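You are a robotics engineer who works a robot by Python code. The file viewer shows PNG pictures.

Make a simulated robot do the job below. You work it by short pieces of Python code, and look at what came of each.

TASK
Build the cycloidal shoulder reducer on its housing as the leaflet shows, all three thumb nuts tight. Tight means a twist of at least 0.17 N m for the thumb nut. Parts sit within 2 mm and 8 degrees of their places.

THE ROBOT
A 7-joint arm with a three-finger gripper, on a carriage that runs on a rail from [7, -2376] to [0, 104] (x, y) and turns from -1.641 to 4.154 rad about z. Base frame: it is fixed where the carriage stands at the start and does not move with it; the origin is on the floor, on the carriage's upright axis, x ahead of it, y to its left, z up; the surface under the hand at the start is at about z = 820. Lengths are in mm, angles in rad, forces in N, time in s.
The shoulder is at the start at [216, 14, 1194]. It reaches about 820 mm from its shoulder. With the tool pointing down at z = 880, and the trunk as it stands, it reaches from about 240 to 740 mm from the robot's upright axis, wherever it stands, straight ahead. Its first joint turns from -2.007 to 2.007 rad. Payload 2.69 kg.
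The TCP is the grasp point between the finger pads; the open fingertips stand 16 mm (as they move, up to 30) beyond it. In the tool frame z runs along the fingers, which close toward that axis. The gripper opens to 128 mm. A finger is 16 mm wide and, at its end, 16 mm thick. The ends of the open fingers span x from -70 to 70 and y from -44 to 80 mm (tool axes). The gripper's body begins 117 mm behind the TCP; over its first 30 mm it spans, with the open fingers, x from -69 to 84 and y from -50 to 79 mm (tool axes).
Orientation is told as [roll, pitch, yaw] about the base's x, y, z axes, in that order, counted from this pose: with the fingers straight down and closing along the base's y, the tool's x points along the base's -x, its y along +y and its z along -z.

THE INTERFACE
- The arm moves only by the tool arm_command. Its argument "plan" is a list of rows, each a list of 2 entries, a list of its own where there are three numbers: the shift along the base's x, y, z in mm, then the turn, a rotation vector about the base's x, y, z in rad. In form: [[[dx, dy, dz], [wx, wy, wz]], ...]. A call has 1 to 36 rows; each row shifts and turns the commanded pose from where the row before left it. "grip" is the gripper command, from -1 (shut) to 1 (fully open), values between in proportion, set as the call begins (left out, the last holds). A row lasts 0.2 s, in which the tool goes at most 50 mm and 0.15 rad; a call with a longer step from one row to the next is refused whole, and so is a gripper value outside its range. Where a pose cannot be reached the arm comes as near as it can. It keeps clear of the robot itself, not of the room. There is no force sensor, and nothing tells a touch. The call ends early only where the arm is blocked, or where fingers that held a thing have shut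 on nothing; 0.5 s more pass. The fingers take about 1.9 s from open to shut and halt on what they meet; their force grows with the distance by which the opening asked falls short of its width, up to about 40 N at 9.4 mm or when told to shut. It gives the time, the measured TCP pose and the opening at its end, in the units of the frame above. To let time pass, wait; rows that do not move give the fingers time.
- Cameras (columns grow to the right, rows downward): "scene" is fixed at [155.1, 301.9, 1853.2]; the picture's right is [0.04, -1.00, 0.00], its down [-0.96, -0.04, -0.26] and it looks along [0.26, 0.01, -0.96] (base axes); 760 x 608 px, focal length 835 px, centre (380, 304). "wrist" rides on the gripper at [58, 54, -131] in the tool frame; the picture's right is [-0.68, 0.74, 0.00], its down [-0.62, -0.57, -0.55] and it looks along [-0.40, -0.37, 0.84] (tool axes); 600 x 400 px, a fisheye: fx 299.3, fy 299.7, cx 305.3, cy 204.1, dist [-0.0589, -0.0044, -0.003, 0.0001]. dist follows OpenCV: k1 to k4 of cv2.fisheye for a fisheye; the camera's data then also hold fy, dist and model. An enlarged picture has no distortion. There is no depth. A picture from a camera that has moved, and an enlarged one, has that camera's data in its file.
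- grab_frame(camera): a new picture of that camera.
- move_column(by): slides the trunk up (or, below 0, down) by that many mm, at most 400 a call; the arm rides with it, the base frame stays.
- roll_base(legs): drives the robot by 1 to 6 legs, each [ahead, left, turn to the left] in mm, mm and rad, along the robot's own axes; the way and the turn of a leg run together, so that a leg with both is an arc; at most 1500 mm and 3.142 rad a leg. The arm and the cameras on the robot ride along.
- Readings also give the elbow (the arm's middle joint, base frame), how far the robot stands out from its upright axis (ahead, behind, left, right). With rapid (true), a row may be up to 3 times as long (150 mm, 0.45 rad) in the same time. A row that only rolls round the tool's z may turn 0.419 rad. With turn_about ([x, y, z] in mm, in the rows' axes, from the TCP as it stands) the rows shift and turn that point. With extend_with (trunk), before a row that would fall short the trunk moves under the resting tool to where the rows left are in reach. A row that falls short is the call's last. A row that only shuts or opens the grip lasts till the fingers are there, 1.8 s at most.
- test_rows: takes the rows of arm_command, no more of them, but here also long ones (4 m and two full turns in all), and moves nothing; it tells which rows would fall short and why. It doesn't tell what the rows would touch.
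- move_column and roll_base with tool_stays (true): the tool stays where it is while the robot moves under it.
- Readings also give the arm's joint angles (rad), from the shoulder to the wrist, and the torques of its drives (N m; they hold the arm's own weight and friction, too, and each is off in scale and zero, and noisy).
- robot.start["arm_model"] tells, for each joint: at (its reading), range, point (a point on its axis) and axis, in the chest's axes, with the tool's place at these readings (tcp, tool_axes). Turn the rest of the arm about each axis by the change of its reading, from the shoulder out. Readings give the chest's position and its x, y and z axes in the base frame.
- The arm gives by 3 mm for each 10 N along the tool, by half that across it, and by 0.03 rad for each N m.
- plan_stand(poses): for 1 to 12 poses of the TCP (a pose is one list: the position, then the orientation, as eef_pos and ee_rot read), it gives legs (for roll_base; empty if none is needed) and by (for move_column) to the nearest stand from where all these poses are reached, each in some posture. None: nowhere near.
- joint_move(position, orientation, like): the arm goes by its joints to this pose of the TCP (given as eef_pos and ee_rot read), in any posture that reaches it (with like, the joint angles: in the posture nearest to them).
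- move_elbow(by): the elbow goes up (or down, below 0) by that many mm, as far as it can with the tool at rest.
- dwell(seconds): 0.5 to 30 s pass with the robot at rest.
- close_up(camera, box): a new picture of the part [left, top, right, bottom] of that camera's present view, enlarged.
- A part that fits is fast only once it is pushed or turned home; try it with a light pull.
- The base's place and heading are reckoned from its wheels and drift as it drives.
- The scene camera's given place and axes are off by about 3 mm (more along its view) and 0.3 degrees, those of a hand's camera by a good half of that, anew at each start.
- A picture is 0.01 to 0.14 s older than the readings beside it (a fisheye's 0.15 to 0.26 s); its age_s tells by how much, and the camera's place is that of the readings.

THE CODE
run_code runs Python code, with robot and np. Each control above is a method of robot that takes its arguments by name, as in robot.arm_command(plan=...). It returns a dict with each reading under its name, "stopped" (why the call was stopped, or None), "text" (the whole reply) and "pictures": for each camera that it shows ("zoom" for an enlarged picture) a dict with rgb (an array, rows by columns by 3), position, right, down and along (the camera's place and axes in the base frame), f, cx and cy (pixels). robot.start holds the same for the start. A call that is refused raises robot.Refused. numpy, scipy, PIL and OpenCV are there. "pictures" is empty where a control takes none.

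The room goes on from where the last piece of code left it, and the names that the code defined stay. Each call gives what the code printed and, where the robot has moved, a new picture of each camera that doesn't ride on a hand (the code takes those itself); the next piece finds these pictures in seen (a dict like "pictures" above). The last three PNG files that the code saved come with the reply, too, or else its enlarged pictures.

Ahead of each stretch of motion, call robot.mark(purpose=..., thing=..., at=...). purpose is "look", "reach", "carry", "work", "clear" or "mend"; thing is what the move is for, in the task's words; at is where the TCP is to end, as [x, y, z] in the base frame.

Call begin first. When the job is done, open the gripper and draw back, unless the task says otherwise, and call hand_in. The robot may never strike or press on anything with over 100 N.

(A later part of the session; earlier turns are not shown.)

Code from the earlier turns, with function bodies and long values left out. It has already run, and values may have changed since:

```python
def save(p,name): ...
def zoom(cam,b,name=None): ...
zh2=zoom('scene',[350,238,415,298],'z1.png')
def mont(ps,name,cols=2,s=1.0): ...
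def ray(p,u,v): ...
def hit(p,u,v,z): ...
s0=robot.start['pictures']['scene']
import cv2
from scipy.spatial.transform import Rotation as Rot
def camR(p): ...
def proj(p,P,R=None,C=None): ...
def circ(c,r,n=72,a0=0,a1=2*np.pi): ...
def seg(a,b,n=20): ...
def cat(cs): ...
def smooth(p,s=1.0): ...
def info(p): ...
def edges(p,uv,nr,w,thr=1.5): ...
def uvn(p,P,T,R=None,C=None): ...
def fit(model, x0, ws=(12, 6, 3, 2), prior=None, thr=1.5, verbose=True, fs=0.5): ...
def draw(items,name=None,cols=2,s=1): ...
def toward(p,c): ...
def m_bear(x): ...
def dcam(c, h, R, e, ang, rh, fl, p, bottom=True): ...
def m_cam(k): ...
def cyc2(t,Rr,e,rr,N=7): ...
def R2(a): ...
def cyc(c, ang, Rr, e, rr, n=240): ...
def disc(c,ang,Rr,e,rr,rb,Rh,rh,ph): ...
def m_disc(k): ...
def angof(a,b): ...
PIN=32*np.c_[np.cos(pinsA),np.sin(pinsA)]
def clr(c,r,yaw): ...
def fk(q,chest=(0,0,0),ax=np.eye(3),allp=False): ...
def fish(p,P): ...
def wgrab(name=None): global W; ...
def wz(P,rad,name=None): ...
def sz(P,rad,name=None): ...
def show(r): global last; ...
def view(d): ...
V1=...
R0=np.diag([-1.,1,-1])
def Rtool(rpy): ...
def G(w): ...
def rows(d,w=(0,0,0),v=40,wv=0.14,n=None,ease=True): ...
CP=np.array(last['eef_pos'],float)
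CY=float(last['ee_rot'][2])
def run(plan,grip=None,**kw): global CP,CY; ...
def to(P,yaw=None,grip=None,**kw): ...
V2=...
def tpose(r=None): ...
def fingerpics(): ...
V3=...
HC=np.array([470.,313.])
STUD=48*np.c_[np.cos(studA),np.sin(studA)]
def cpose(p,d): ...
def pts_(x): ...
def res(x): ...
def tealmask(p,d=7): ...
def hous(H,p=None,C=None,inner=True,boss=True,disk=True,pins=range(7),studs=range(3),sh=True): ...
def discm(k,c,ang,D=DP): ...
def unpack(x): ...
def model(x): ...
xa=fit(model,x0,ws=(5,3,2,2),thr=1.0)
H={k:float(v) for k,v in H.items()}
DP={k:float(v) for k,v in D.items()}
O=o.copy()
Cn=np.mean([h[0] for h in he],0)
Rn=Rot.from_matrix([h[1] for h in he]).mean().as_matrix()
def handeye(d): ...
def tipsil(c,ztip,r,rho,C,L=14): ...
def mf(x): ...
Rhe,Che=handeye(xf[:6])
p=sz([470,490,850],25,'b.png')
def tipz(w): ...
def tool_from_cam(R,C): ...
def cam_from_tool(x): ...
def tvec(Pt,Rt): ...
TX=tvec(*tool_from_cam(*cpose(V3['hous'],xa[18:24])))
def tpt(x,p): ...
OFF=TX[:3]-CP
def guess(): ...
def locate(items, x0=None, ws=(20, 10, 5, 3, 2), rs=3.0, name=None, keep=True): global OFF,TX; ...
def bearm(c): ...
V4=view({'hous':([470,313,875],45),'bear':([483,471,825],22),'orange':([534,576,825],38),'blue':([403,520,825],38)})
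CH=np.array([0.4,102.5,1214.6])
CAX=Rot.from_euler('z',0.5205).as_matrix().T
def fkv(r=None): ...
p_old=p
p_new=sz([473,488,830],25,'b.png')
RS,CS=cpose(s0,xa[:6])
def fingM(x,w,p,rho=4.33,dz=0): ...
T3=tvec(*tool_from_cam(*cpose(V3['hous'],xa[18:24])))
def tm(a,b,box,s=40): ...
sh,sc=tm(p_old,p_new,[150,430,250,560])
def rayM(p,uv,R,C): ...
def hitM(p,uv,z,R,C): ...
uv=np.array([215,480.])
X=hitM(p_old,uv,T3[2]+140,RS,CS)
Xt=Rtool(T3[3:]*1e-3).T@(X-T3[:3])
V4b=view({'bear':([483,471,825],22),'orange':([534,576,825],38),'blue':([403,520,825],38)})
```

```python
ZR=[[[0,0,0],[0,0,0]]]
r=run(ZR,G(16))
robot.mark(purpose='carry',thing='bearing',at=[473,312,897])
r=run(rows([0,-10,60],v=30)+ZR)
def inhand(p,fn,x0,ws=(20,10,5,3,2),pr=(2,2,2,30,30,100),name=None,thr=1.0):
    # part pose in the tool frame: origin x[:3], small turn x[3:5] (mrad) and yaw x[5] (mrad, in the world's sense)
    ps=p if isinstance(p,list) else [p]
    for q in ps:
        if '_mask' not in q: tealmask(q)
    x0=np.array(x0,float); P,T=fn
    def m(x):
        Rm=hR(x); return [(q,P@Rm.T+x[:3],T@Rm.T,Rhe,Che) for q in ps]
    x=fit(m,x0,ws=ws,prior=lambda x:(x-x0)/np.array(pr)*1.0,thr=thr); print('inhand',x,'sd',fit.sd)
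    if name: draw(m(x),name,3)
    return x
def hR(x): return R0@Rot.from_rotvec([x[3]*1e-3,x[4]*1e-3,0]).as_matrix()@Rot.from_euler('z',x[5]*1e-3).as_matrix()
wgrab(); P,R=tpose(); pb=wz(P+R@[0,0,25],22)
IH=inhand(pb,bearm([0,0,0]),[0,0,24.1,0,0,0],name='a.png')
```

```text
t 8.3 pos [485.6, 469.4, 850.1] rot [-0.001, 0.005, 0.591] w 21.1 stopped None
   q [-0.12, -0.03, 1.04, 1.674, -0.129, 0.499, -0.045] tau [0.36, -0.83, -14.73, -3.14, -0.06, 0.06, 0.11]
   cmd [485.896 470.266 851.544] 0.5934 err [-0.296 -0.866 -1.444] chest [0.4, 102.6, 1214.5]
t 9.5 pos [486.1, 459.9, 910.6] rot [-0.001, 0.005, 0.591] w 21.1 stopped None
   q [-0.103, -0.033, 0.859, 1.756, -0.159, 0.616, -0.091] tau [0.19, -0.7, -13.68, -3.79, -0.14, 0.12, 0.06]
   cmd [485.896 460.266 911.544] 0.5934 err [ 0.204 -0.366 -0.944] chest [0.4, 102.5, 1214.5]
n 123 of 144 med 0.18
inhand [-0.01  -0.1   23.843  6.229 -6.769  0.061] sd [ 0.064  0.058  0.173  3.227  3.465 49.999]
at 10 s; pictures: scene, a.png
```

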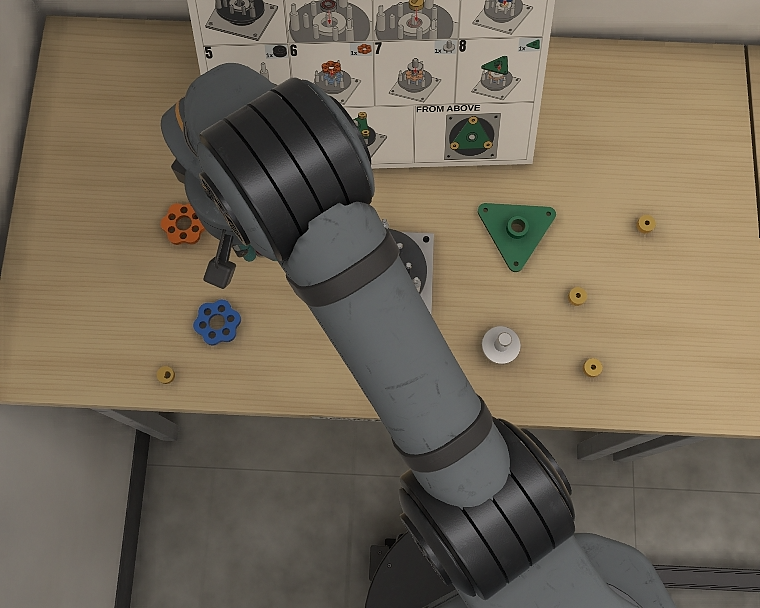

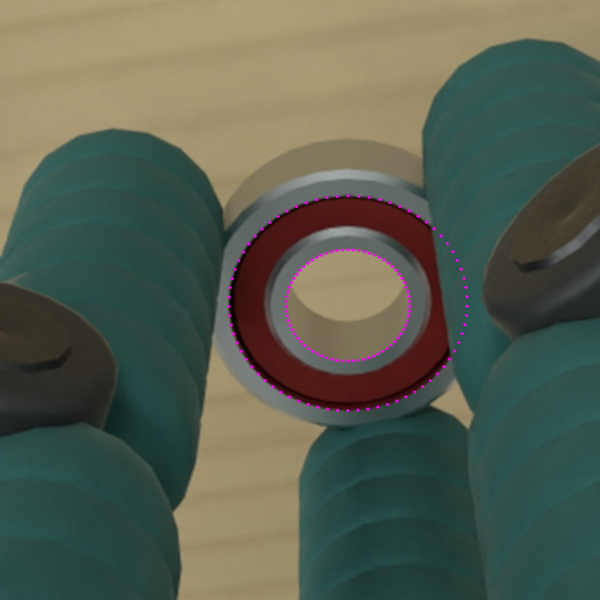

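```python
def path(wps,yaw=None,v=40,wv=0.14,blend=25,yspan=(0,1)):
    # rounded polyline from CP through wps, eased at both ends; yaw turns along the way
    P=np.array([CP]+[np.array(w,float) for w in wps]); Q=[P[0]]
    for i in range(1,len(P)-1):
        a,b=P[i-1]-P[i],P[i+1]-P[i]; la,lb=np.linalg.norm(a),np.linalg.norm(b); k=min(blend,la/2,lb/2)
        A,B=P[i]+a/la*k,P[i]+b/lb*k
        Q+=[(1-t)**2*A+2*t*(1-t)*P[i]+t*t*B for t in np.linspace(0,1,9)]
    Q=np.array(Q+[P[-1]]); s=np.r_[0,np.cumsum(np.linalg.norm(np.diff(Q,axis=0),axis=1))]; dy=0 if yaw is None else yaw-CY
    k=max(2,int(np.ceil(max(s[-1]/v,abs(dy)/wv/(yspan[1]-yspan[0]))))); f=np.r_[0.4,np.ones(k-1),0.6,0.25]; u=np.r_[0,np.cumsum(f)]/f.sum()
    X=np.c_[[np.interp(u*s[-1],s,Q[:,i]) for i in range(3)]].T; Y=dy*np.clip((u-yspan[0])/(yspan[1]-yspan[0]),0,1)
    return [[list(map(float,d)),[0.,0.,float(w)]] for d,w in zip(np.diff(X,axis=0),np.diff(Y))]
def M2C(P): return np.array(P,float)-OFF
def hview(rad=60,small=True):
    wgrab(); ps=[wz(M2C([470,313,880]),rad)]
    P,R=tpose(); ps.append(wz(P+R@[0,0,30],26))
    return ps
def hloc(ps,name='a.png',extra=None,**kw):
    def f(C):
        c=hous(H,None,C,**kw)
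        return cat([c,extra]) if extra is not None else c
    x=locate([(ps[0],f)],ws=(10,6,3,2),keep=False)
    return locate([(p,f) for p in ps],x0=x,ws=(3,2),name=name)
r=run(path([M2C([480,420,955]),M2C([470,313,955]),M2C([470,313,919])])+ZR)
ps=hview(); x=hloc(ps,inner=False); print('bearing bottom',tpt(x,IH[:3]+[0,0,6.8]))
```

```text
t 11.5 pos [473.2, 313.5, 918.1] rot [-0.001, 0.005, 0.591] w 21.1 stopped None
   q [0.089, 0.038, 0.681, 2.199, -0.084, 0.305, -0.269] tau [0.63, -0.53, -11.0, -2.64, -0.19, 0.16, 0.12]
   cmd [472.95  312.331 919.663] 0.5934 err [ 0.25   1.169 -1.563] chest [0.5, 102.7, 1214.5]
n 232 of 450 med 0.23
tool [469.468 313.576 918.895  -3.507   3.398 588.358] sd [0.026 0.022 0.055 0.545 0.597 0.376] off [-3.482  1.245 -0.768]
n 292 of 900 med 0.28
tool [469.483 313.594 918.887  -3.753   2.941 588.616] sd [0.022 0.021 0.046 0.493 0.511 0.301] off [-3.467  1.263 -0.776]
bearing bottom [469.535 313.37  888.244]
at 12 s; pictures: scene, a.png
```

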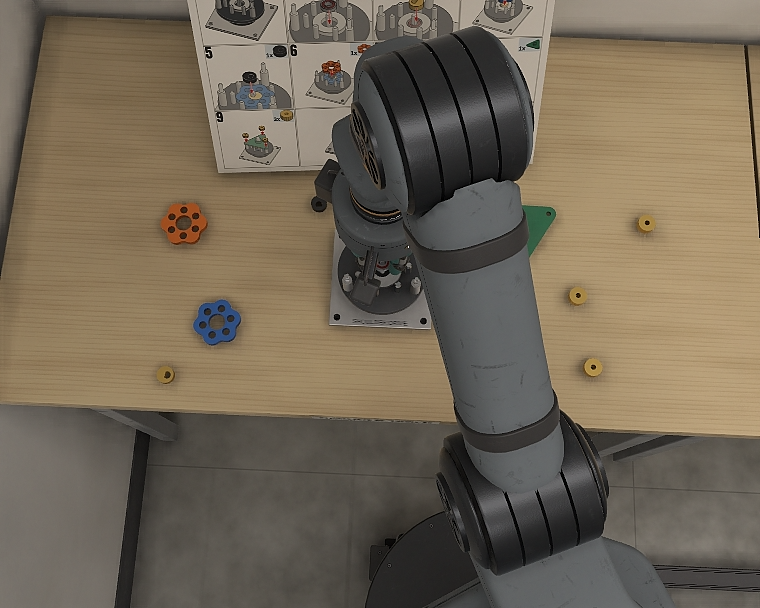

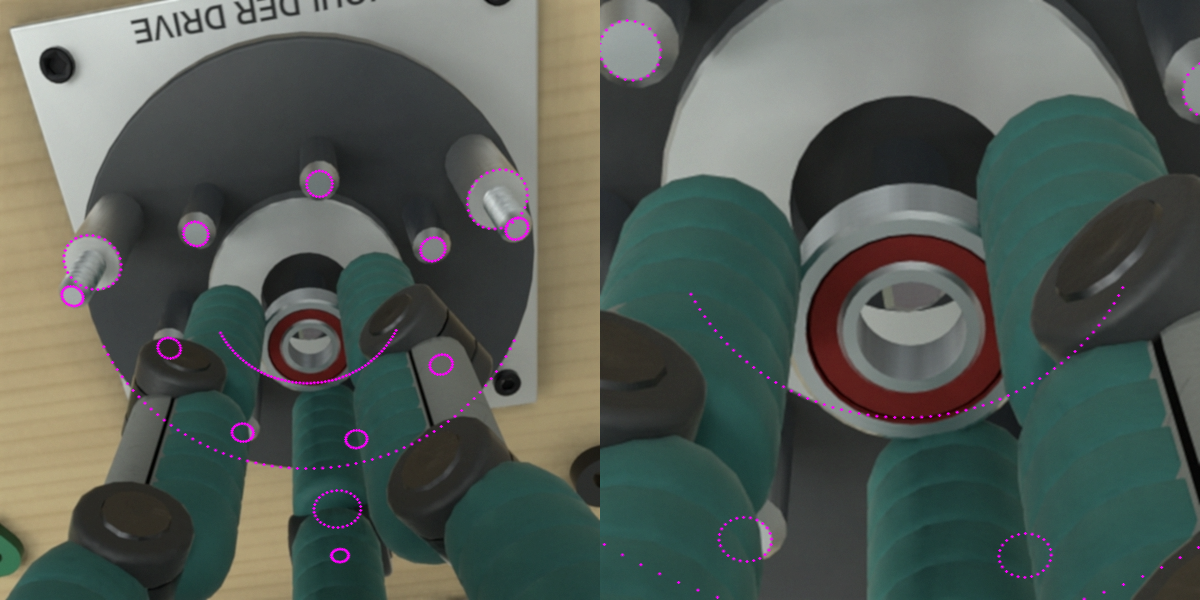

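```python
b=tpt(TX,IH[:3]+[0,0,6.8]); d=np.r_[HC,869]-b
r=run(rows([d[0],d[1],-3],n=1)+rows([0,0,d[2]+3],v=5)+ZR)
ps=hview(); x=hloc(ps,inner=False,boss=False,disk=False); IH=inhand(ps[1],bearm([0,0,0]),IH); print('bearing bottom',tpt(x,IH[:3]+[0,0,6.8]))
```

```text
t 13.0 pos [472.8, 311.1, 899.6] rot [-0.001, 0.005, 0.591] w 21.1 stopped None
   q [0.087, 0.044, 0.745, 2.192, -0.07, 0.239, -0.253] tau [0.44, -0.75, -11.8, -2.34, -0.04, 0.1, 0.08]
   cmd [473.414 311.96  900.418] 0.5934 err [-0.614 -0.86  -0.818] chest [0.6, 102.7, 1214.5]
n 204 of 330 med 0.31
tool [470.085 313.024 900.217  -3.118   4.011 587.923] sd [0.025 0.017 0.058 0.667 0.657 0.42 ] off [-3.329  1.064 -0.202]
n 232 of 660 med 0.29
tool [470.136 313.033 900.168  -3.203   3.798 588.111] sd [0.022 0.014 0.054 0.661 0.664 0.396] off [-3.278  1.073 -0.25 ]
n 113 of 144 med 0.11
inhand [-0.079 -0.076 23.879  7.242 -6.233  0.06 ] sd [ 0.078  0.073  0.214  3.759  3.807 49.999]
bearing bottom [470.202 312.867 869.49 ]
at 13 s; pictures: scene, a.png
```

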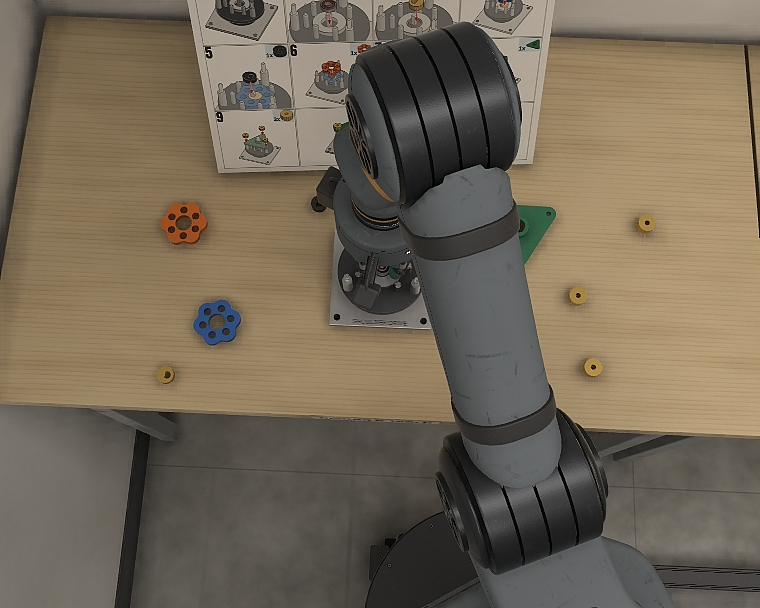

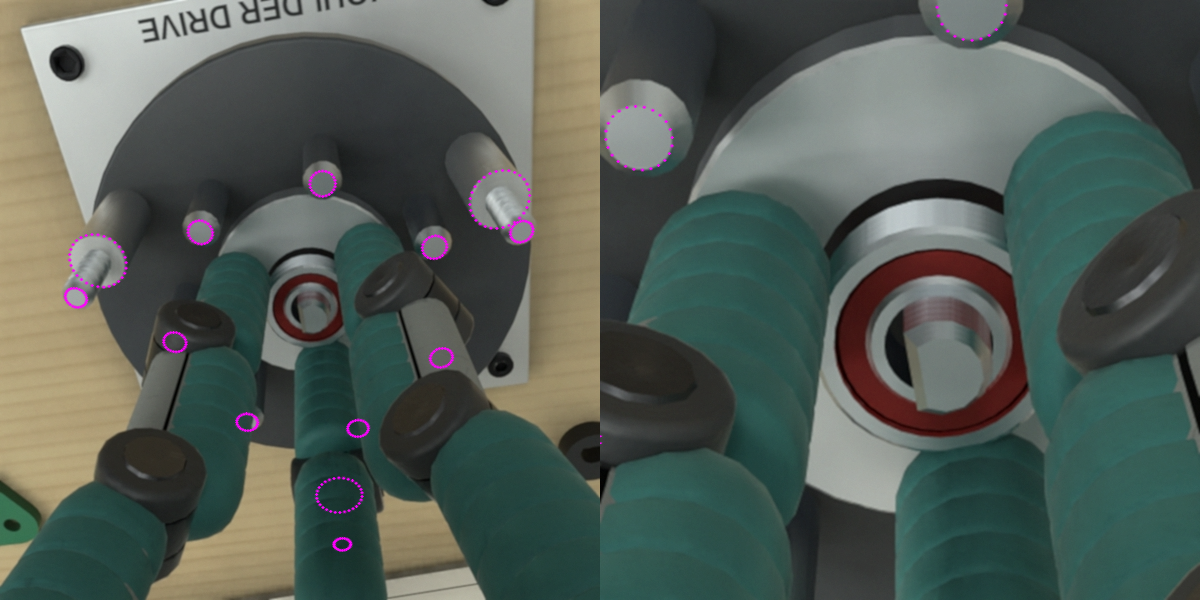

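```python
r=run(rows([-0.17,0.12,-1.5],n=1)+rows([0,0,-1.8],n=1))
r=run(ZR+ZR,G(25))
ps=hview(); x=hloc(ps,inner=False,boss=False,disk=False)
def inworld(ps,fn,x0,ws=(20,10,5,3,2),pr=(1,1,3,30,30,100),name=None,cams=None,thr=1.0):
    ps=ps if isinstance(ps,list) else [ps]; x0=np.array(x0,float); P,T=fn
    for q in ps:
        if '_mask' not in q: tealmask(q)
    cams=cams or [(RS,CS) if q['rgb'].shape[1]==760 else cam_from_tool(TX) for q in ps]
    def m(x):
        Rm=R0@hR(x); return [(q,P@Rm.T+x[:3],T@Rm.T,*c) for q,c in zip(ps,cams)]
    x=fit(m,x0,ws=ws,prior=lambda x:(x-x0)/np.array(pr),thr=thr); print('inworld',x,'sd',fit.sd)
    if name:
        ims=draw(m(x)); mont([cv2.copyMakeBorder(i,0,608-i.shape[0],0,0,0) for i in ims],name,len(ims))
    return x
```

```text
t 13.8 pos [473.2, 311.5, 896.0] rot [-0.001, 0.005, 0.591] w 21.1 stopped None
   q [0.087, 0.044, 0.756, 2.19, -0.066, 0.229, -0.25] tau [-0.08, -0.58, -11.62, -1.82, -0.01, 0.0, 0.1]
   cmd [473.244 312.08  897.118] 0.5934 err [-0.044 -0.58  -1.118] chest [0.3, 102.6, 1214.5]
t 14.5 pos [473.0, 311.4, 896.0] rot [-0.001, 0.005, 0.591] w 25.2 stopped None
   q [0.087, 0.045, 0.756, 2.19, -0.066, 0.229, -0.25] tau [-0.3, -0.56, -11.63, -2.11, -0.05, -0.02, 0.12]
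   cmd [473.244 312.08  897.118] 0.5934 err [-0.244 -0.68  -1.118] chest [0.3, 102.5, 1214.5]
n 196 of 330 med 0.27
tool [469.907 312.841 896.364  -3.345   4.002 587.799] sd [0.023 0.015 0.05  0.624 0.621 0.404] off [-3.338  0.761 -0.754]
n 219 of 660 med 0.27
tool [469.931 312.856 896.367  -3.424   3.864 587.707] sd [0.021 0.014 0.049 0.623 0.619 0.388] off [-3.313  0.776 -0.751]
at 15 s; pictures: scene, a.png
```

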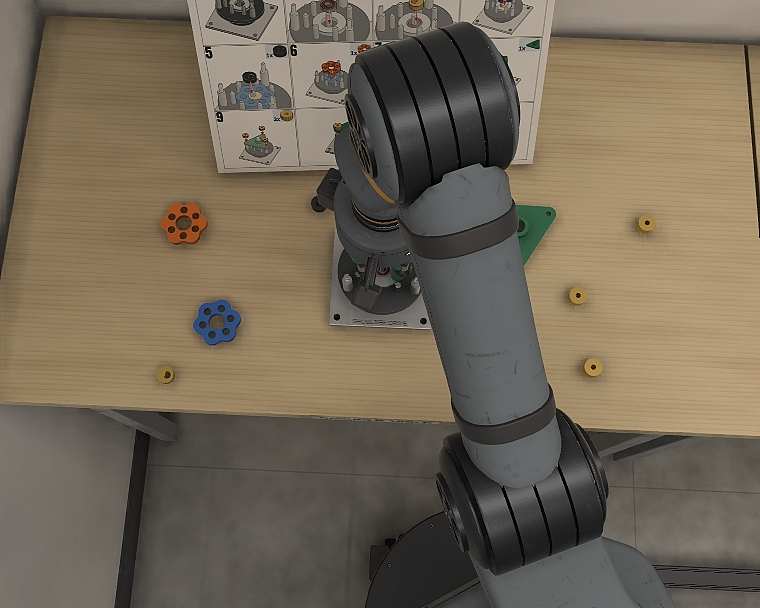

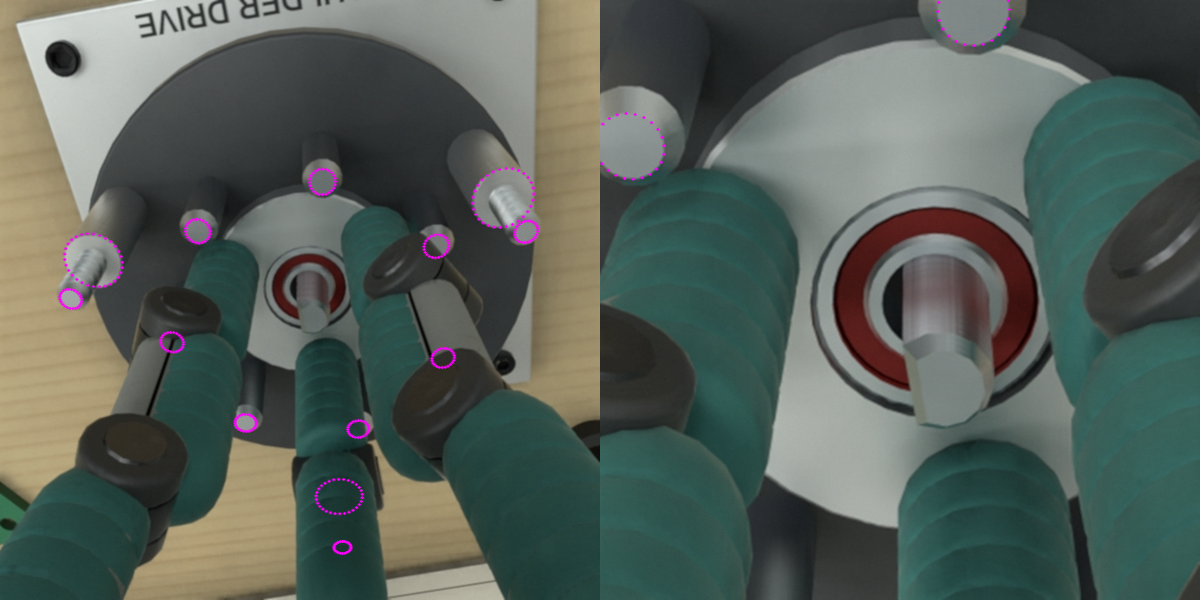

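```python
xb2=inworld(ps[1],bearm([0,0,0]),[470,313,866.8,0,0,0],ws=(6,3,2),pr=(0.3,0.3,2,20,20,1))
def shaftm(x):
    z,r_,fl,ang=x; d=np.array([np.cos(ang),np.sin(ang),0]); t=np.array([-d[1],d[0],0]); c=np.r_[HC,z]; al=np.arccos(fl/r_)
    return cat([circ(c,r_,40,ang+al+0.2,ang+2*np.pi-al-0.2),seg(c+d*fl-t*2.2,c+d*fl+t*2.2,20)])
mm=lambda x:[(ps[1],*shaftm(x),*cam_from_tool(TX)),(zh2,*shaftm(x),RS,CS)]
xs=fit(mm,[882.5,3.2,1.8,-np.pi/2],ws=(6,3,2)); print(xs,np.degrees(xs[3]),fit.sd)
ims=draw(mm(xs)); mont([cv2.resize(ims[0][250:450,250:450],(600,600)),cv2.resize(ims[1][180:380,270:470],(600,600))],'a.png')
print(robot.test_rows(plan=[[[0,0,60],[0,0,0]],[[-138,264,-60],[0,0,np.radians(78.4-34)]],[[0,0,-45],[0,0,0]],[[0,0,100],[0,0,0]],[[138,-264,0],[0,0,np.radians(-168.4)]],[[0,0,-55],[0,0,0]]])['text'])
print(robot.test_rows(plan=[[[0,0,60],[0,0,0]],[[-138,264,-60],[0,0,np.radians(138.4-34)]],[[0,0,-45],[0,0,0]],[[0,0,100],[0,0,0]],[[138,-264,0],[0,0,np.radians(-168.4)]],[[0,0,-55],[0,0,0]]])['text'])
```

```text
n 127 of 144 med 0.14
inworld [469.965 312.679 866.094  -2.794  -4.466   0.   ] sd [0.068 0.012 0.145 3.443 3.873 0.5  ]
n 118 of 120 med 0.3
[882.389   3.556   1.56   -1.577] -90.33159041556429 [0.029 0.009 0.009 0.007]
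every row is in reach
every row is in reach
at 15 s; pictures: scene, a.png
```

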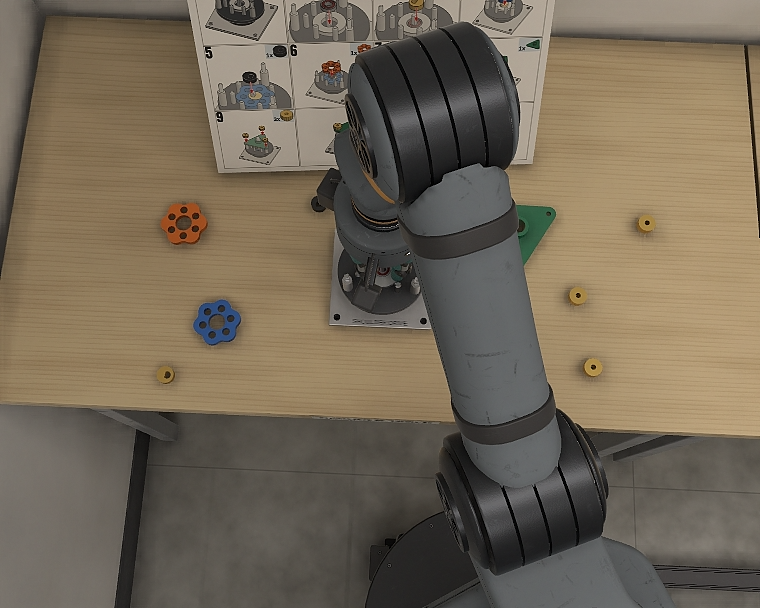

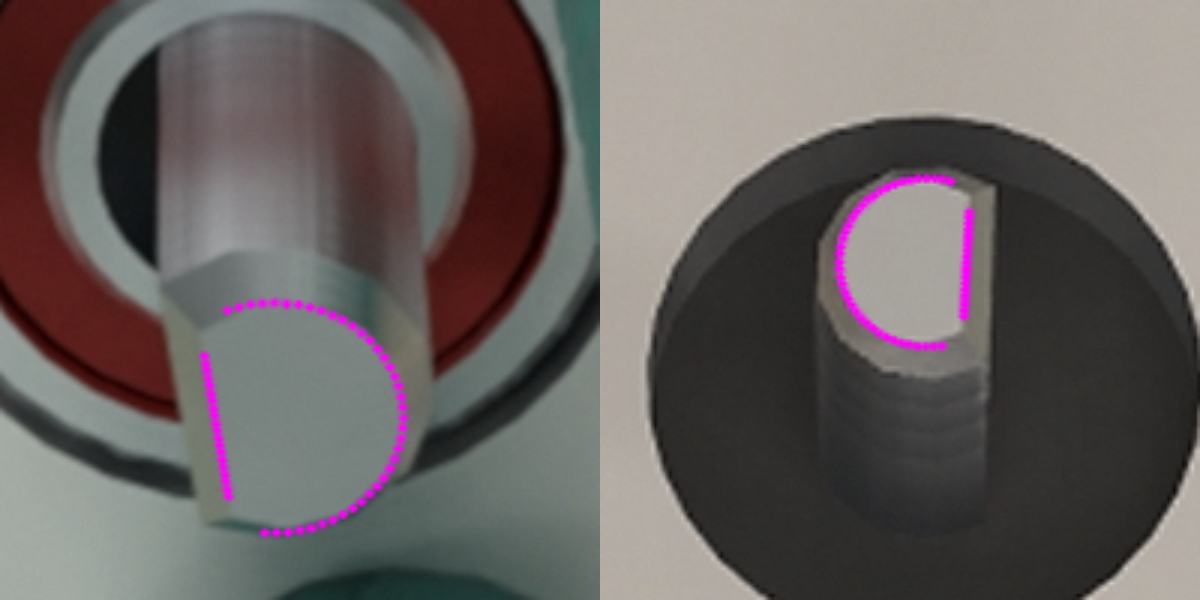

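```python
robot.mark(purpose='clear',thing='bearing',at=[473,312,945])
r=run(rows([0,0,30],v=20)[:-1]+rows([0,0,20],n=1))
robot.mark(purpose='reach',thing='brass cam',at=[335,576,851])
r=run(path([M2C([455,345,960]),M2C([O[8],O[9],925]),M2C([O[8],O[9],863])],yaw=O[10],blend=45)+ZR,G(30))
V5=view({'brass':(M2C([O[8],O[9],826]),22),'orange':([534,576,825],38),'blue':([403,520,825],38)})
brassm=lambda c,a:dcam(c,8,O[17],2.5,a,O[18],O[19],None,False)
blackm=lambda c,a:dcam(c,8,O[17],-2.5,a,O[18],O[19],None,False)
BLUE=lambda C:discm('blue',[O[11],O[12],828],O[13],DP); ORANGE=lambda C:discm('orange',[O[14],O[15],828],O[16],DP)
x=locate([(V5['brass'],lambda C:brassm([O[8],O[9],828],O[10])),(V5['blue'],BLUE),(V5['orange'],ORANGE)],name='a.png'); print(tpt(x,[0,0,27]),O[8:11])
```

```text
t 15.5 pos [472.8, 311.5, 940.6] rot [-0.001, 0.003, 0.591] w 25.2 stopped None
   q [0.094, 0.033, 0.611, 2.203, -0.101, 0.382, -0.29] tau [0.08, -0.85, -11.11, -2.5, -0.13, 0.14, 0.1]
   cmd [473.244 312.08  939.618] 0.5934 err [-0.444 -0.58   0.982] chest [0.8, 101.5, 1211.8]
t 18.4 pos [334.1, 577.0, 862.2] rot [0.0, -0.002, 1.364] w 30.4 stopped None
   q [-0.314, -0.239, 0.965, 1.81, -0.103, 0.421, -0.4] tau [0.15, -0.85, -13.92, -2.59, -0.03, 0.03, 0.11]
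   cmd [334.75  576.226 863.751] 1.3678 err [-0.65   0.774 -1.551] chest [1.1, 101.7, 1211.9]
n 669 of 1125 med 0.14
tool [ 332.183  577.385  862.886   -2.271   -3.009 1362.652] sd [0.011 0.017 0.032 0.247 0.308 0.108] off [-2.567  1.159 -0.865]
[332.26  577.452 835.886] [331.437 577.002   1.368]
at 18 s; pictures: scene, a.png
```

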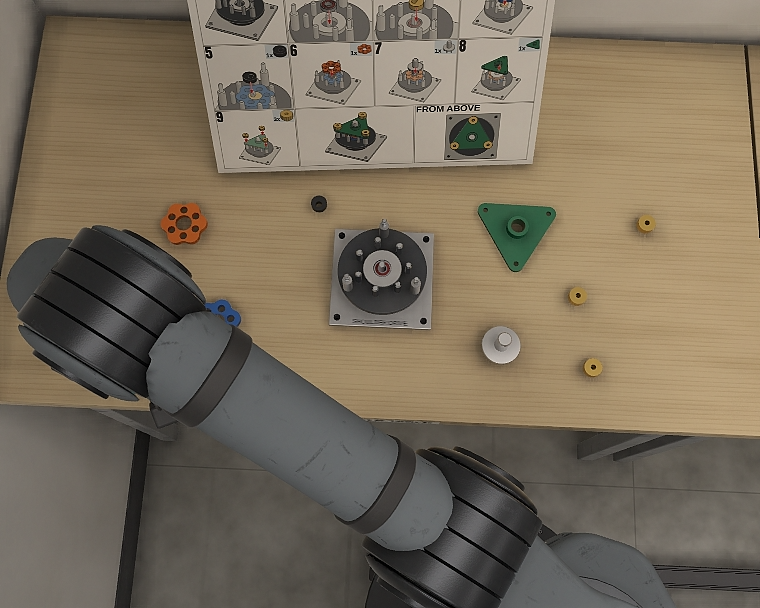

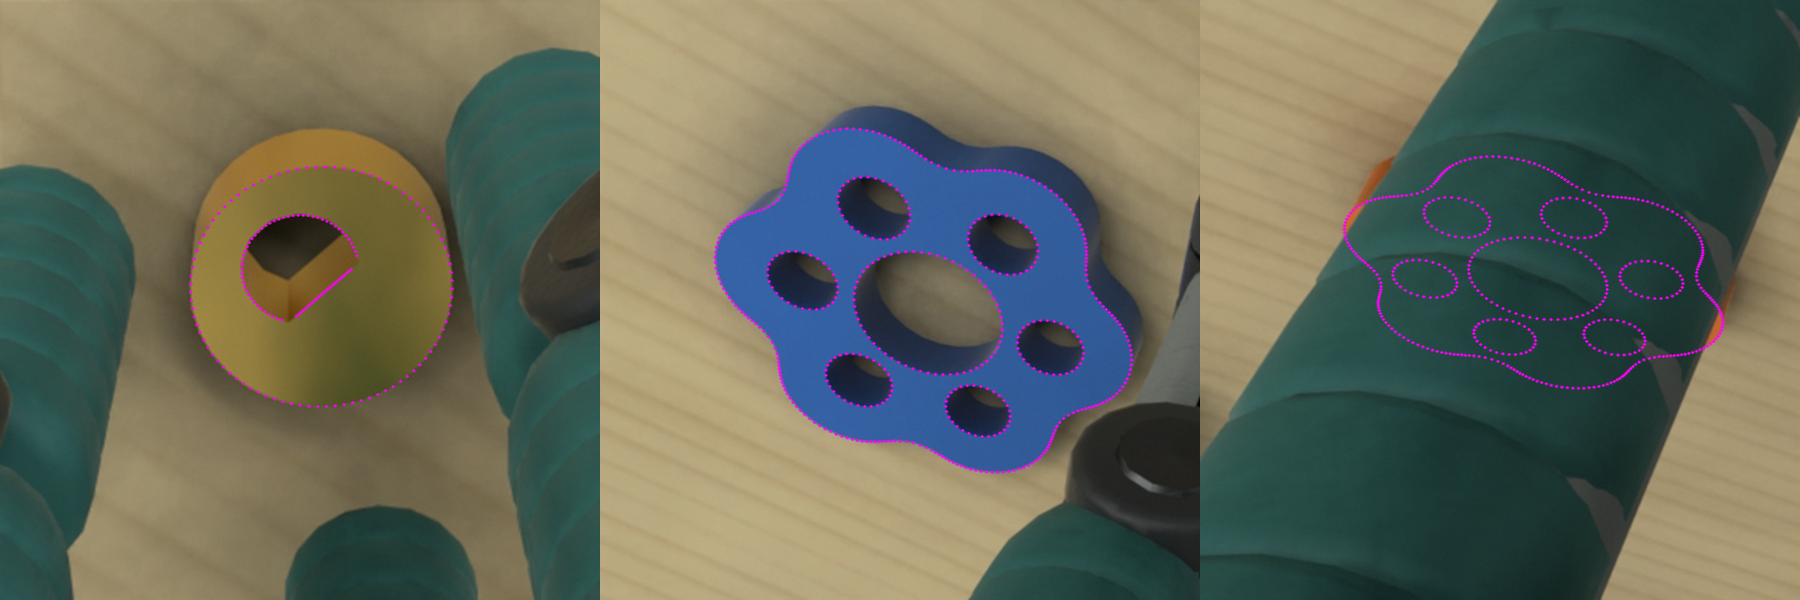

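```python
d=np.array([O[8],O[9],824.2])-tpt(TX,[0,0,27.0])
r=run(rows([d[0],d[1],-6],n=1)+rows([0,0,d[2]+6],n=2))
r=run(ZR,G(15))
assert 18<r['grip_width']<22
robot.mark(purpose='carry',thing='brass cam',at=[473,310,899])
OFFH=np.array([-3.35,1.0,-0.7]); OFF=OFFH.copy()
r=run(path([CP+[0,0,75],M2C([440,365,958]),M2C([470,310.5,958]),M2C([470,310.5,917.5])],yaw=-np.pi/2+0.004,yspan=(0.04,0.92),wv=0.148)+ZR)
ps=hview(); x=hloc(ps,inner=False,boss=False,disk=False); IH=inhand(ps[1],brassm([0,0,0],0),[0,0,23.2,0,0,0],name='b.png')
def rep(off,h):
    Rm=Rtool(TX[3:]*1e-3)@hR(IH); c=tpt(TX,IH[:3]); b=c+Rm@np.array([off,0,-h]); e=Rot.from_matrix(Rm).as_euler('xyz')
    print('top',c,'bottom',b,'normal',Rm[:,2],'yaw',round(np.degrees(e[2]),2)); return b,e[2]
rep(-2.5,8)
```

```text
t 19.2 pos [335.2, 575.1, 851.3] rot [0.0, -0.002, 1.364] w 30.4 stopped None
   q [-0.314, -0.239, 0.998, 1.803, -0.096, 0.391, -0.391] tau [0.53, -0.92, -14.21, -2.58, 0.03, -0.01, 0.13]
   cmd [333.928 575.775 852.065] 1.3678 err [ 1.272 -0.675 -0.765] chest [1.1, 101.8, 1211.8]
t 20.3 pos [335.1, 575.0, 851.4] rot [0.0, -0.002, 1.364] w 20.9 stopped None
   q [-0.314, -0.239, 0.998, 1.805, -0.096, 0.391, -0.391] tau [0.07, -0.51, -14.0, -2.62, -0.05, 0.09, 0.1]
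   cmd [333.928 575.775 852.065] 1.3678 err [ 1.172 -0.775 -0.665] chest [1.1, 101.7, 1211.9]
t 25.7 pos [474.4, 310.2, 917.9] rot [0.0, -0.004, -1.565] w 20.9 stopped None
   q [-0.213, 0.497, 0.702, 2.142, -0.098, 0.344, 1.726] tau [-0.42, -0.17, -11.54, -2.41, 0.02, -0.05, 0.15]
   cmd [473.35 309.5  918.2 ] -1.5668 err [ 1.05  0.7  -0.3 ] chest [1.1, 101.8, 1211.9]
n 218 of 330 med 0.26
tool [  470.815   311.266   918.781    -2.04     -4.836 -1568.501] sd [0.025 0.026 0.056 0.626 0.596 0.363] off [-2.535  1.766  0.581]
n 247 of 660 med 0.26
tool [  470.844   311.297   918.902    -2.703    -5.703 -1568.516] sd [0.023 0.023 0.047 0.571 0.523 0.291] off [-2.506  1.797  0.702]
n 117 of 165 med 0.26
inhand [-0.099 -0.187 23.153 10.808  1.774 -8.268] sd [0.108 0.104 0.294 4.309 5.41  4.464]
top [470.596 311.065 895.75 ] bottom [470.676 313.533 887.741] normal [-0.008  0.004  1.   ] yaw -90.34
at 26 s; pictures: scene, a.png, b.png
```

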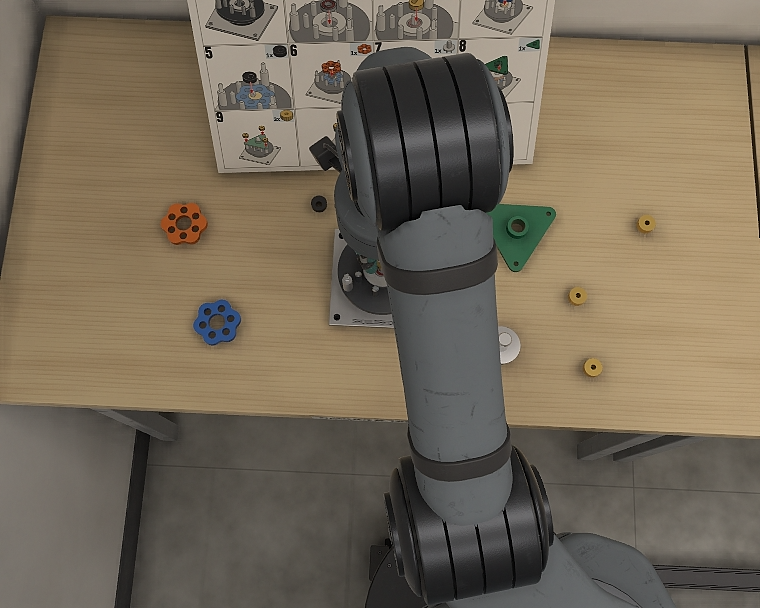

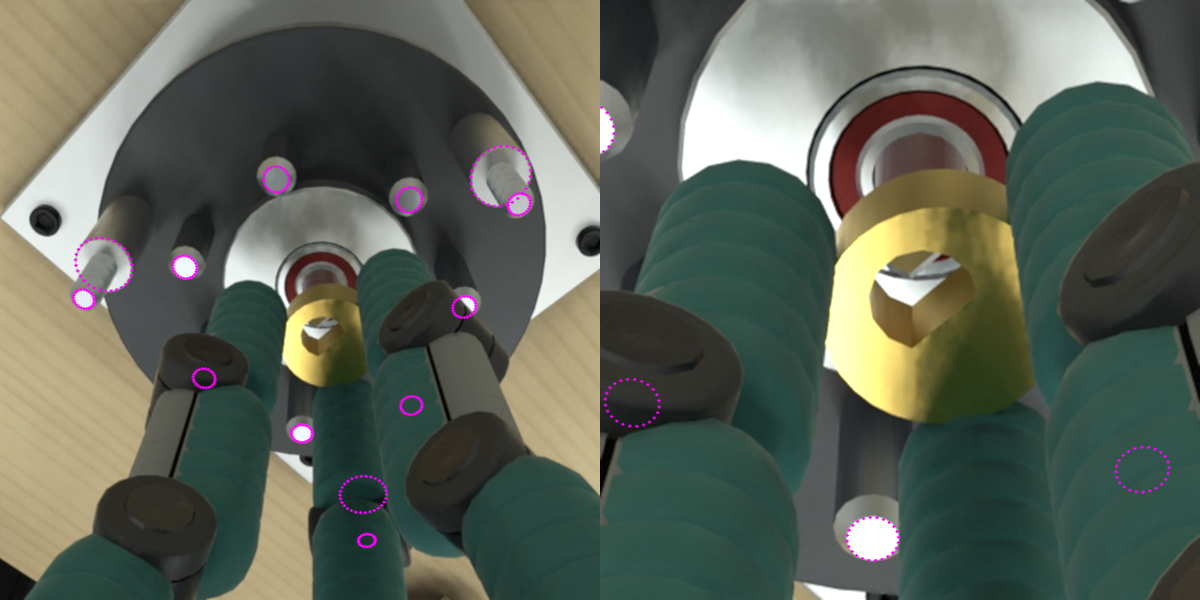

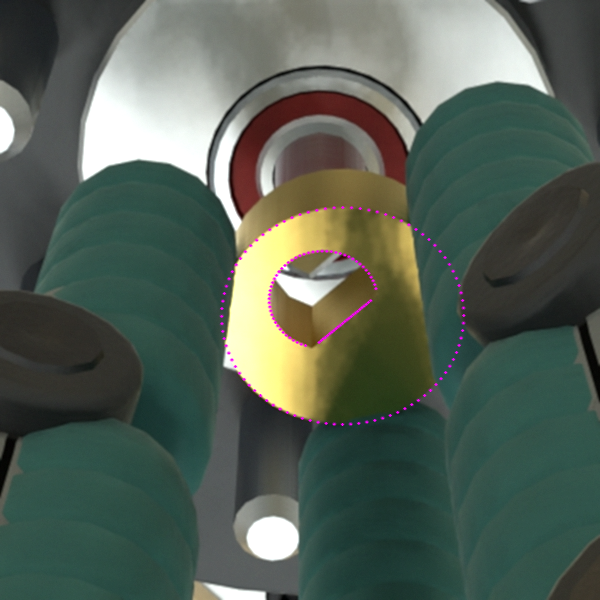

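```python
r=run(rows([-0.7,-0.58,-3.5],n=1)+rows([0,0,-5.2],n=3)+ZR)
ps=hview(); x=hloc(ps,inner=False,boss=False,disk=False); IH=inhand(ps[1],brassm([0,0,0],0),IH,ws=(8,4,2)); rep(-2.5,8)
```

```text
t 26.7 pos [473.4, 309.2, 911.1] rot [0.0, -0.004, -1.565] w 20.9 stopped None
   q [-0.216, 0.503, 0.726, 2.143, -0.091, 0.314, 1.733] tau [-0.22, -0.35, -12.12, -2.1, -0.04, 0.0, 0.09]
   cmd [472.65 308.92 909.5 ] -1.5668 err [0.75 0.28 1.6 ] chest [1.1, 101.7, 1211.8]
n 221 of 330 med 0.25
tool [  470.117   310.82    909.899    -2.087    -4.372 -1567.427] sd [0.022 0.023 0.054 0.624 0.599 0.363] off [-2.533  1.9    0.399]
n 238 of 660 med 0.27
tool [  470.14    310.837   909.986    -2.357    -4.957 -1567.337] sd [0.02  0.021 0.051 0.589 0.577 0.311] off [-2.51   1.917  0.486]
n 121 of 165 med 0.22
inhand [-0.272 -0.368 23.759  6.288  2.48  -6.091] sd [0.106 0.102 0.286 4.31  5.41  4.217]
top [469.717 310.446 886.23 ] bottom [469.755 312.926 878.224] normal [-0.004  0.002  1.   ] yaw -90.15
at 27 s; pictures: scene, a.png
```

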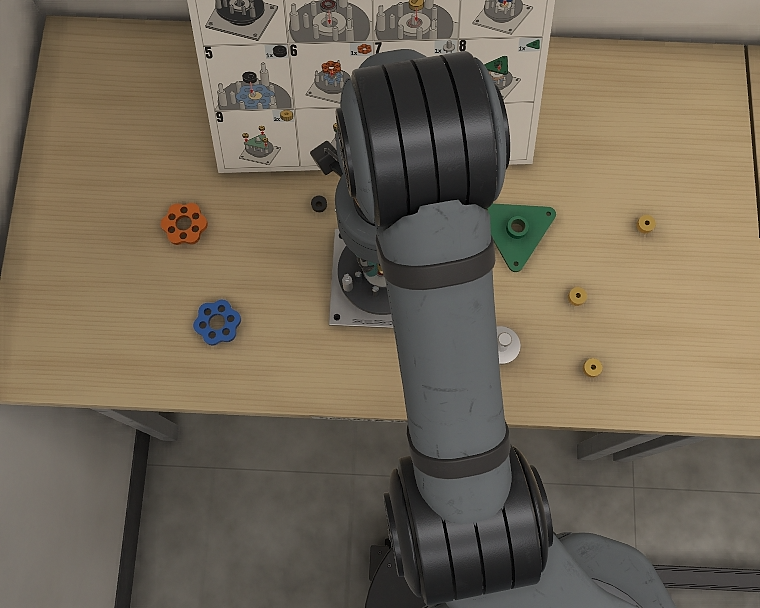

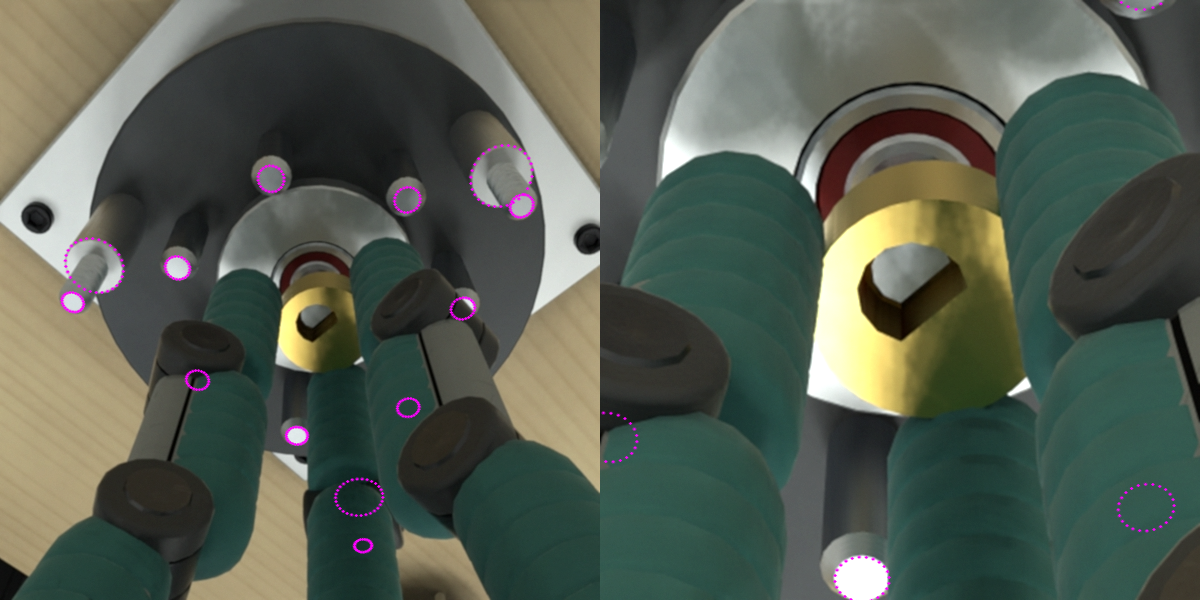

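```python
r=run(rows([0,-0.05,-10],n=3)+rows([0,0,-2.6],n=2))
r=run(ZR+ZR,G(26))
ps=hview(); x=hloc(ps,inner=False,boss=False,disk=False); xc1=inworld(ps[1],brassm([0,0,0],0),[470,310.5,875,0,0,-1571],ws=(8,4,2),name='b.png')
def disc_grips(c,valley):
    P,T=cyc2(np.linspace(0,2*np.pi,2400,endpoint=False),DP['Rr'],DP['e'],DP['rr']); P=P@R2(np.radians(valley)).T
    for th in range(0,120,5):
        u=np.array([np.cos(np.radians(th)),np.sin(np.radians(th))]); s=P@u; q=P@np.array([-u[1],u[0]]); rr=np.where(abs(q)<8,s+np.sqrt(np.clip(64-q*q,0,99)),0); i=rr.argmax()
        a=np.radians(th+np.arange(3)*120); F=np.array(c)+rr[i]*np.c_[np.cos(a),np.sin(a)]
        print(th,'r',rr[i].round(1),'press',np.degrees(np.arcsin(q[i]/8)).round(0),'pin',np.linalg.norm(F[:,None]-PIN[None],axis=2).min(1).round(1),'stud',(np.linalg.norm(F[:,None]-STUD[None],axis=2).min()-14).round(1))
disc_grips((0,-2.5),-90); print(); disc_grips((0,2.5),0)
```

```text
t 28.1 pos [472.6, 310.0, 898.3] rot [0.0, -0.004, -1.565] w 20.9 stopped None
   q [-0.222, 0.508, 0.766, 2.135, -0.086, 0.278, 1.745] tau [-0.26, -0.27, -9.79, -2.14, -0.2, -0.06, 0.12]
   cmd [472.65 308.87 896.9 ] -1.5668 err [-0.05  1.13  1.4 ] chest [0.7, 101.6, 1212.0]
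t 28.9 pos [473.2, 309.9, 895.8] rot [0.0, -0.004, -1.565] w 25.4 stopped None
   q [-0.222, 0.51, 0.771, 2.136, -0.084, 0.271, 1.745] tau [0.12, -0.6, -12.04, -2.05, 0.0, 0.06, 0.07]
   cmd [472.65 308.87 896.9 ] -1.5668 err [ 0.55  1.03 -1.1 ] chest [1.1, 101.7, 1211.8]
n 182 of 330 med 0.24
tool [  469.99    310.929   896.121    -1.853    -4.462 -1567.306] sd [0.021 0.021 0.053 0.627 0.6   0.387] off [-2.66   2.059 -0.779]
n 199 of 660 med 0.24
tool [  469.993   310.908   896.155    -1.735    -4.714 -1567.536] sd [0.018 0.019 0.051 0.622 0.593 0.367] off [-2.657  2.038 -0.745]
n 129 of 165 med 0.19
inworld [  469.822   310.684   874.698   -11.808     2.69  -1561.232] sd [0.055 0.059 0.159 3.107 2.984 6.888]
0 r 38.0 press -0.0 pin [11.8  5.4 16.6] stud -6.1
5 r 37.9 press -5.0 pin [ 9.1  7.8 16.7] stud -4.7
10 r 37.4 press -10.0 pin [ 6.5 10.5 14. ] stud -2.2
15 r 36.7 press -15.0 pin [ 4.3 13.2 11.2] stud 0.3
20 r 35.8 press -20.0 pin [ 3.5 13.9  8.4] stud 3.4
25 r 34.5 press -24.0 pin [ 5.  10.6  5.7] stud 6.6
30 r 33.1 press -18.0 pin [7.4 7.4 3.6] stud 9.9
35 r 34.5 press 24.0 pin [10.6  5.   5.7] stud 12.2
40 r 35.8 press 20.0 pin [13.9  3.5  8.4] stud 15.1
45 r 36.7 press 15.0 pin [13.2  4.3 11.2] stud 18.2
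50 r 37.4 press 10.0 pin [10.5  6.5 14. ] stud 21.5
55 r 37.9 press 5.0 pin [ 7.8  9.1 16.7] stud 24.8
60 r 38.0 press -0.0 pin [ 5.4 11.8 16.6] stud 27.5
65 r 37.9 press -5.0 pin [ 3.7 14.5 14. ] stud 24.3
70 r 37.4 press -10.0 pin [ 4.  16.1 11.3] stud 21.0
75 r 36.7 press -15.0 pin [ 6.  13.1  8.6] stud 17.7
80 r 35.8 press -20.0 pin [ 8.6 10.   6. ] stud 14.5
85 r 34.5 press -24.0 pin [11.3  6.9  4. ] stud 11.5
90 r 33.1 press -18.0 pin [14.   3.8  3.8] stud 9.0
95 r 34.5 press 24.0 pin [11.3  4.   6.9] stud 5.7
100 r 35.8 press 20.0 pin [ 8.6  6.  10. ] stud 2.4
105 r 36.7 press 15.0 pin [ 6.   8.6 13.1] stud -0.8
110 r 37.4 press 10.0 pin [ 4.  11.3 16.1] stud -3.6
115 r 37.9 press 5.0 pin [ 3.7 14.  14.5] stud -5.6

0 r 33.1 press 18.0 pin [ 5.   3.6 10.5] stud -1.2
5 r 34.5 press 24.0 pin [ 3.6  6.2 13.7] stud -2.4
10 r 35.8 press 20.0 pin [ 4.3  9.2 12.3] stud -2.3
15 r 36.7 press 15.0 pin [ 6.5 12.1  9.6] stud -0.8
20 r 37.4 press 10.0 pin [ 9.1 15.   6.9] stud 1.7
25 r 37.9 press 5.0 pin [11.8 17.1  4.6] stud 4.7
30 r 38.0 press -0.0 pin [14.5 14.5  3.5] stud 8.0
35 r 37.9 press -5.0 pin [17.1 11.8  4.6] stud 11.3
40 r 37.4 press -10.0 pin [15.   9.1  6.9] stud 14.5
45 r 36.7 press -15.0 pin [12.1  6.5  9.6] stud 17.7
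50 r 35.8 press -20.0 pin [ 9.2  4.3 12.3] stud 20.7
55 r 34.5 press -24.0 pin [ 6.2  3.6 13.7] stud 23.5
60 r 33.1 press -18.0 pin [ 3.6  5.  10.5] stud 26.1
65 r 34.5 press 24.0 pin [5.  8.3 7.8] stud 24.2
70 r 35.8 press 20.0 pin [ 7.5 11.5  5.3] stud 21.3
75 r 36.7 press 15.0 pin [10.1 14.8  3.7] stud 18.2
80 r 37.4 press 10.0 pin [12.9 14.   4. ] stud 15.0
85 r 37.9 press 5.0 pin [15.5 11.3  6. ] stud 11.6
90 r 38.0 press -0.0 pin [18.1  8.6  8.6] stud 8.4
95 r 37.9 press -5.0 pin [15.5  6.  11.3] stud 5.2
100 r 37.4 press -10.0 pin [12.9  4.  14. ] stud 2.4
105 r 36.7 press -15.0 pin [10.1  3.7 14.8] stud 0.3
110 r 35.8 press -20.0 pin [ 7.5  5.3 11.5] stud -1.0
115 r 34.5 press -24.0 pin [5.  7.8 8.3] stud -1.8
at 29 s; pictures: scene, a.png, b.png
```

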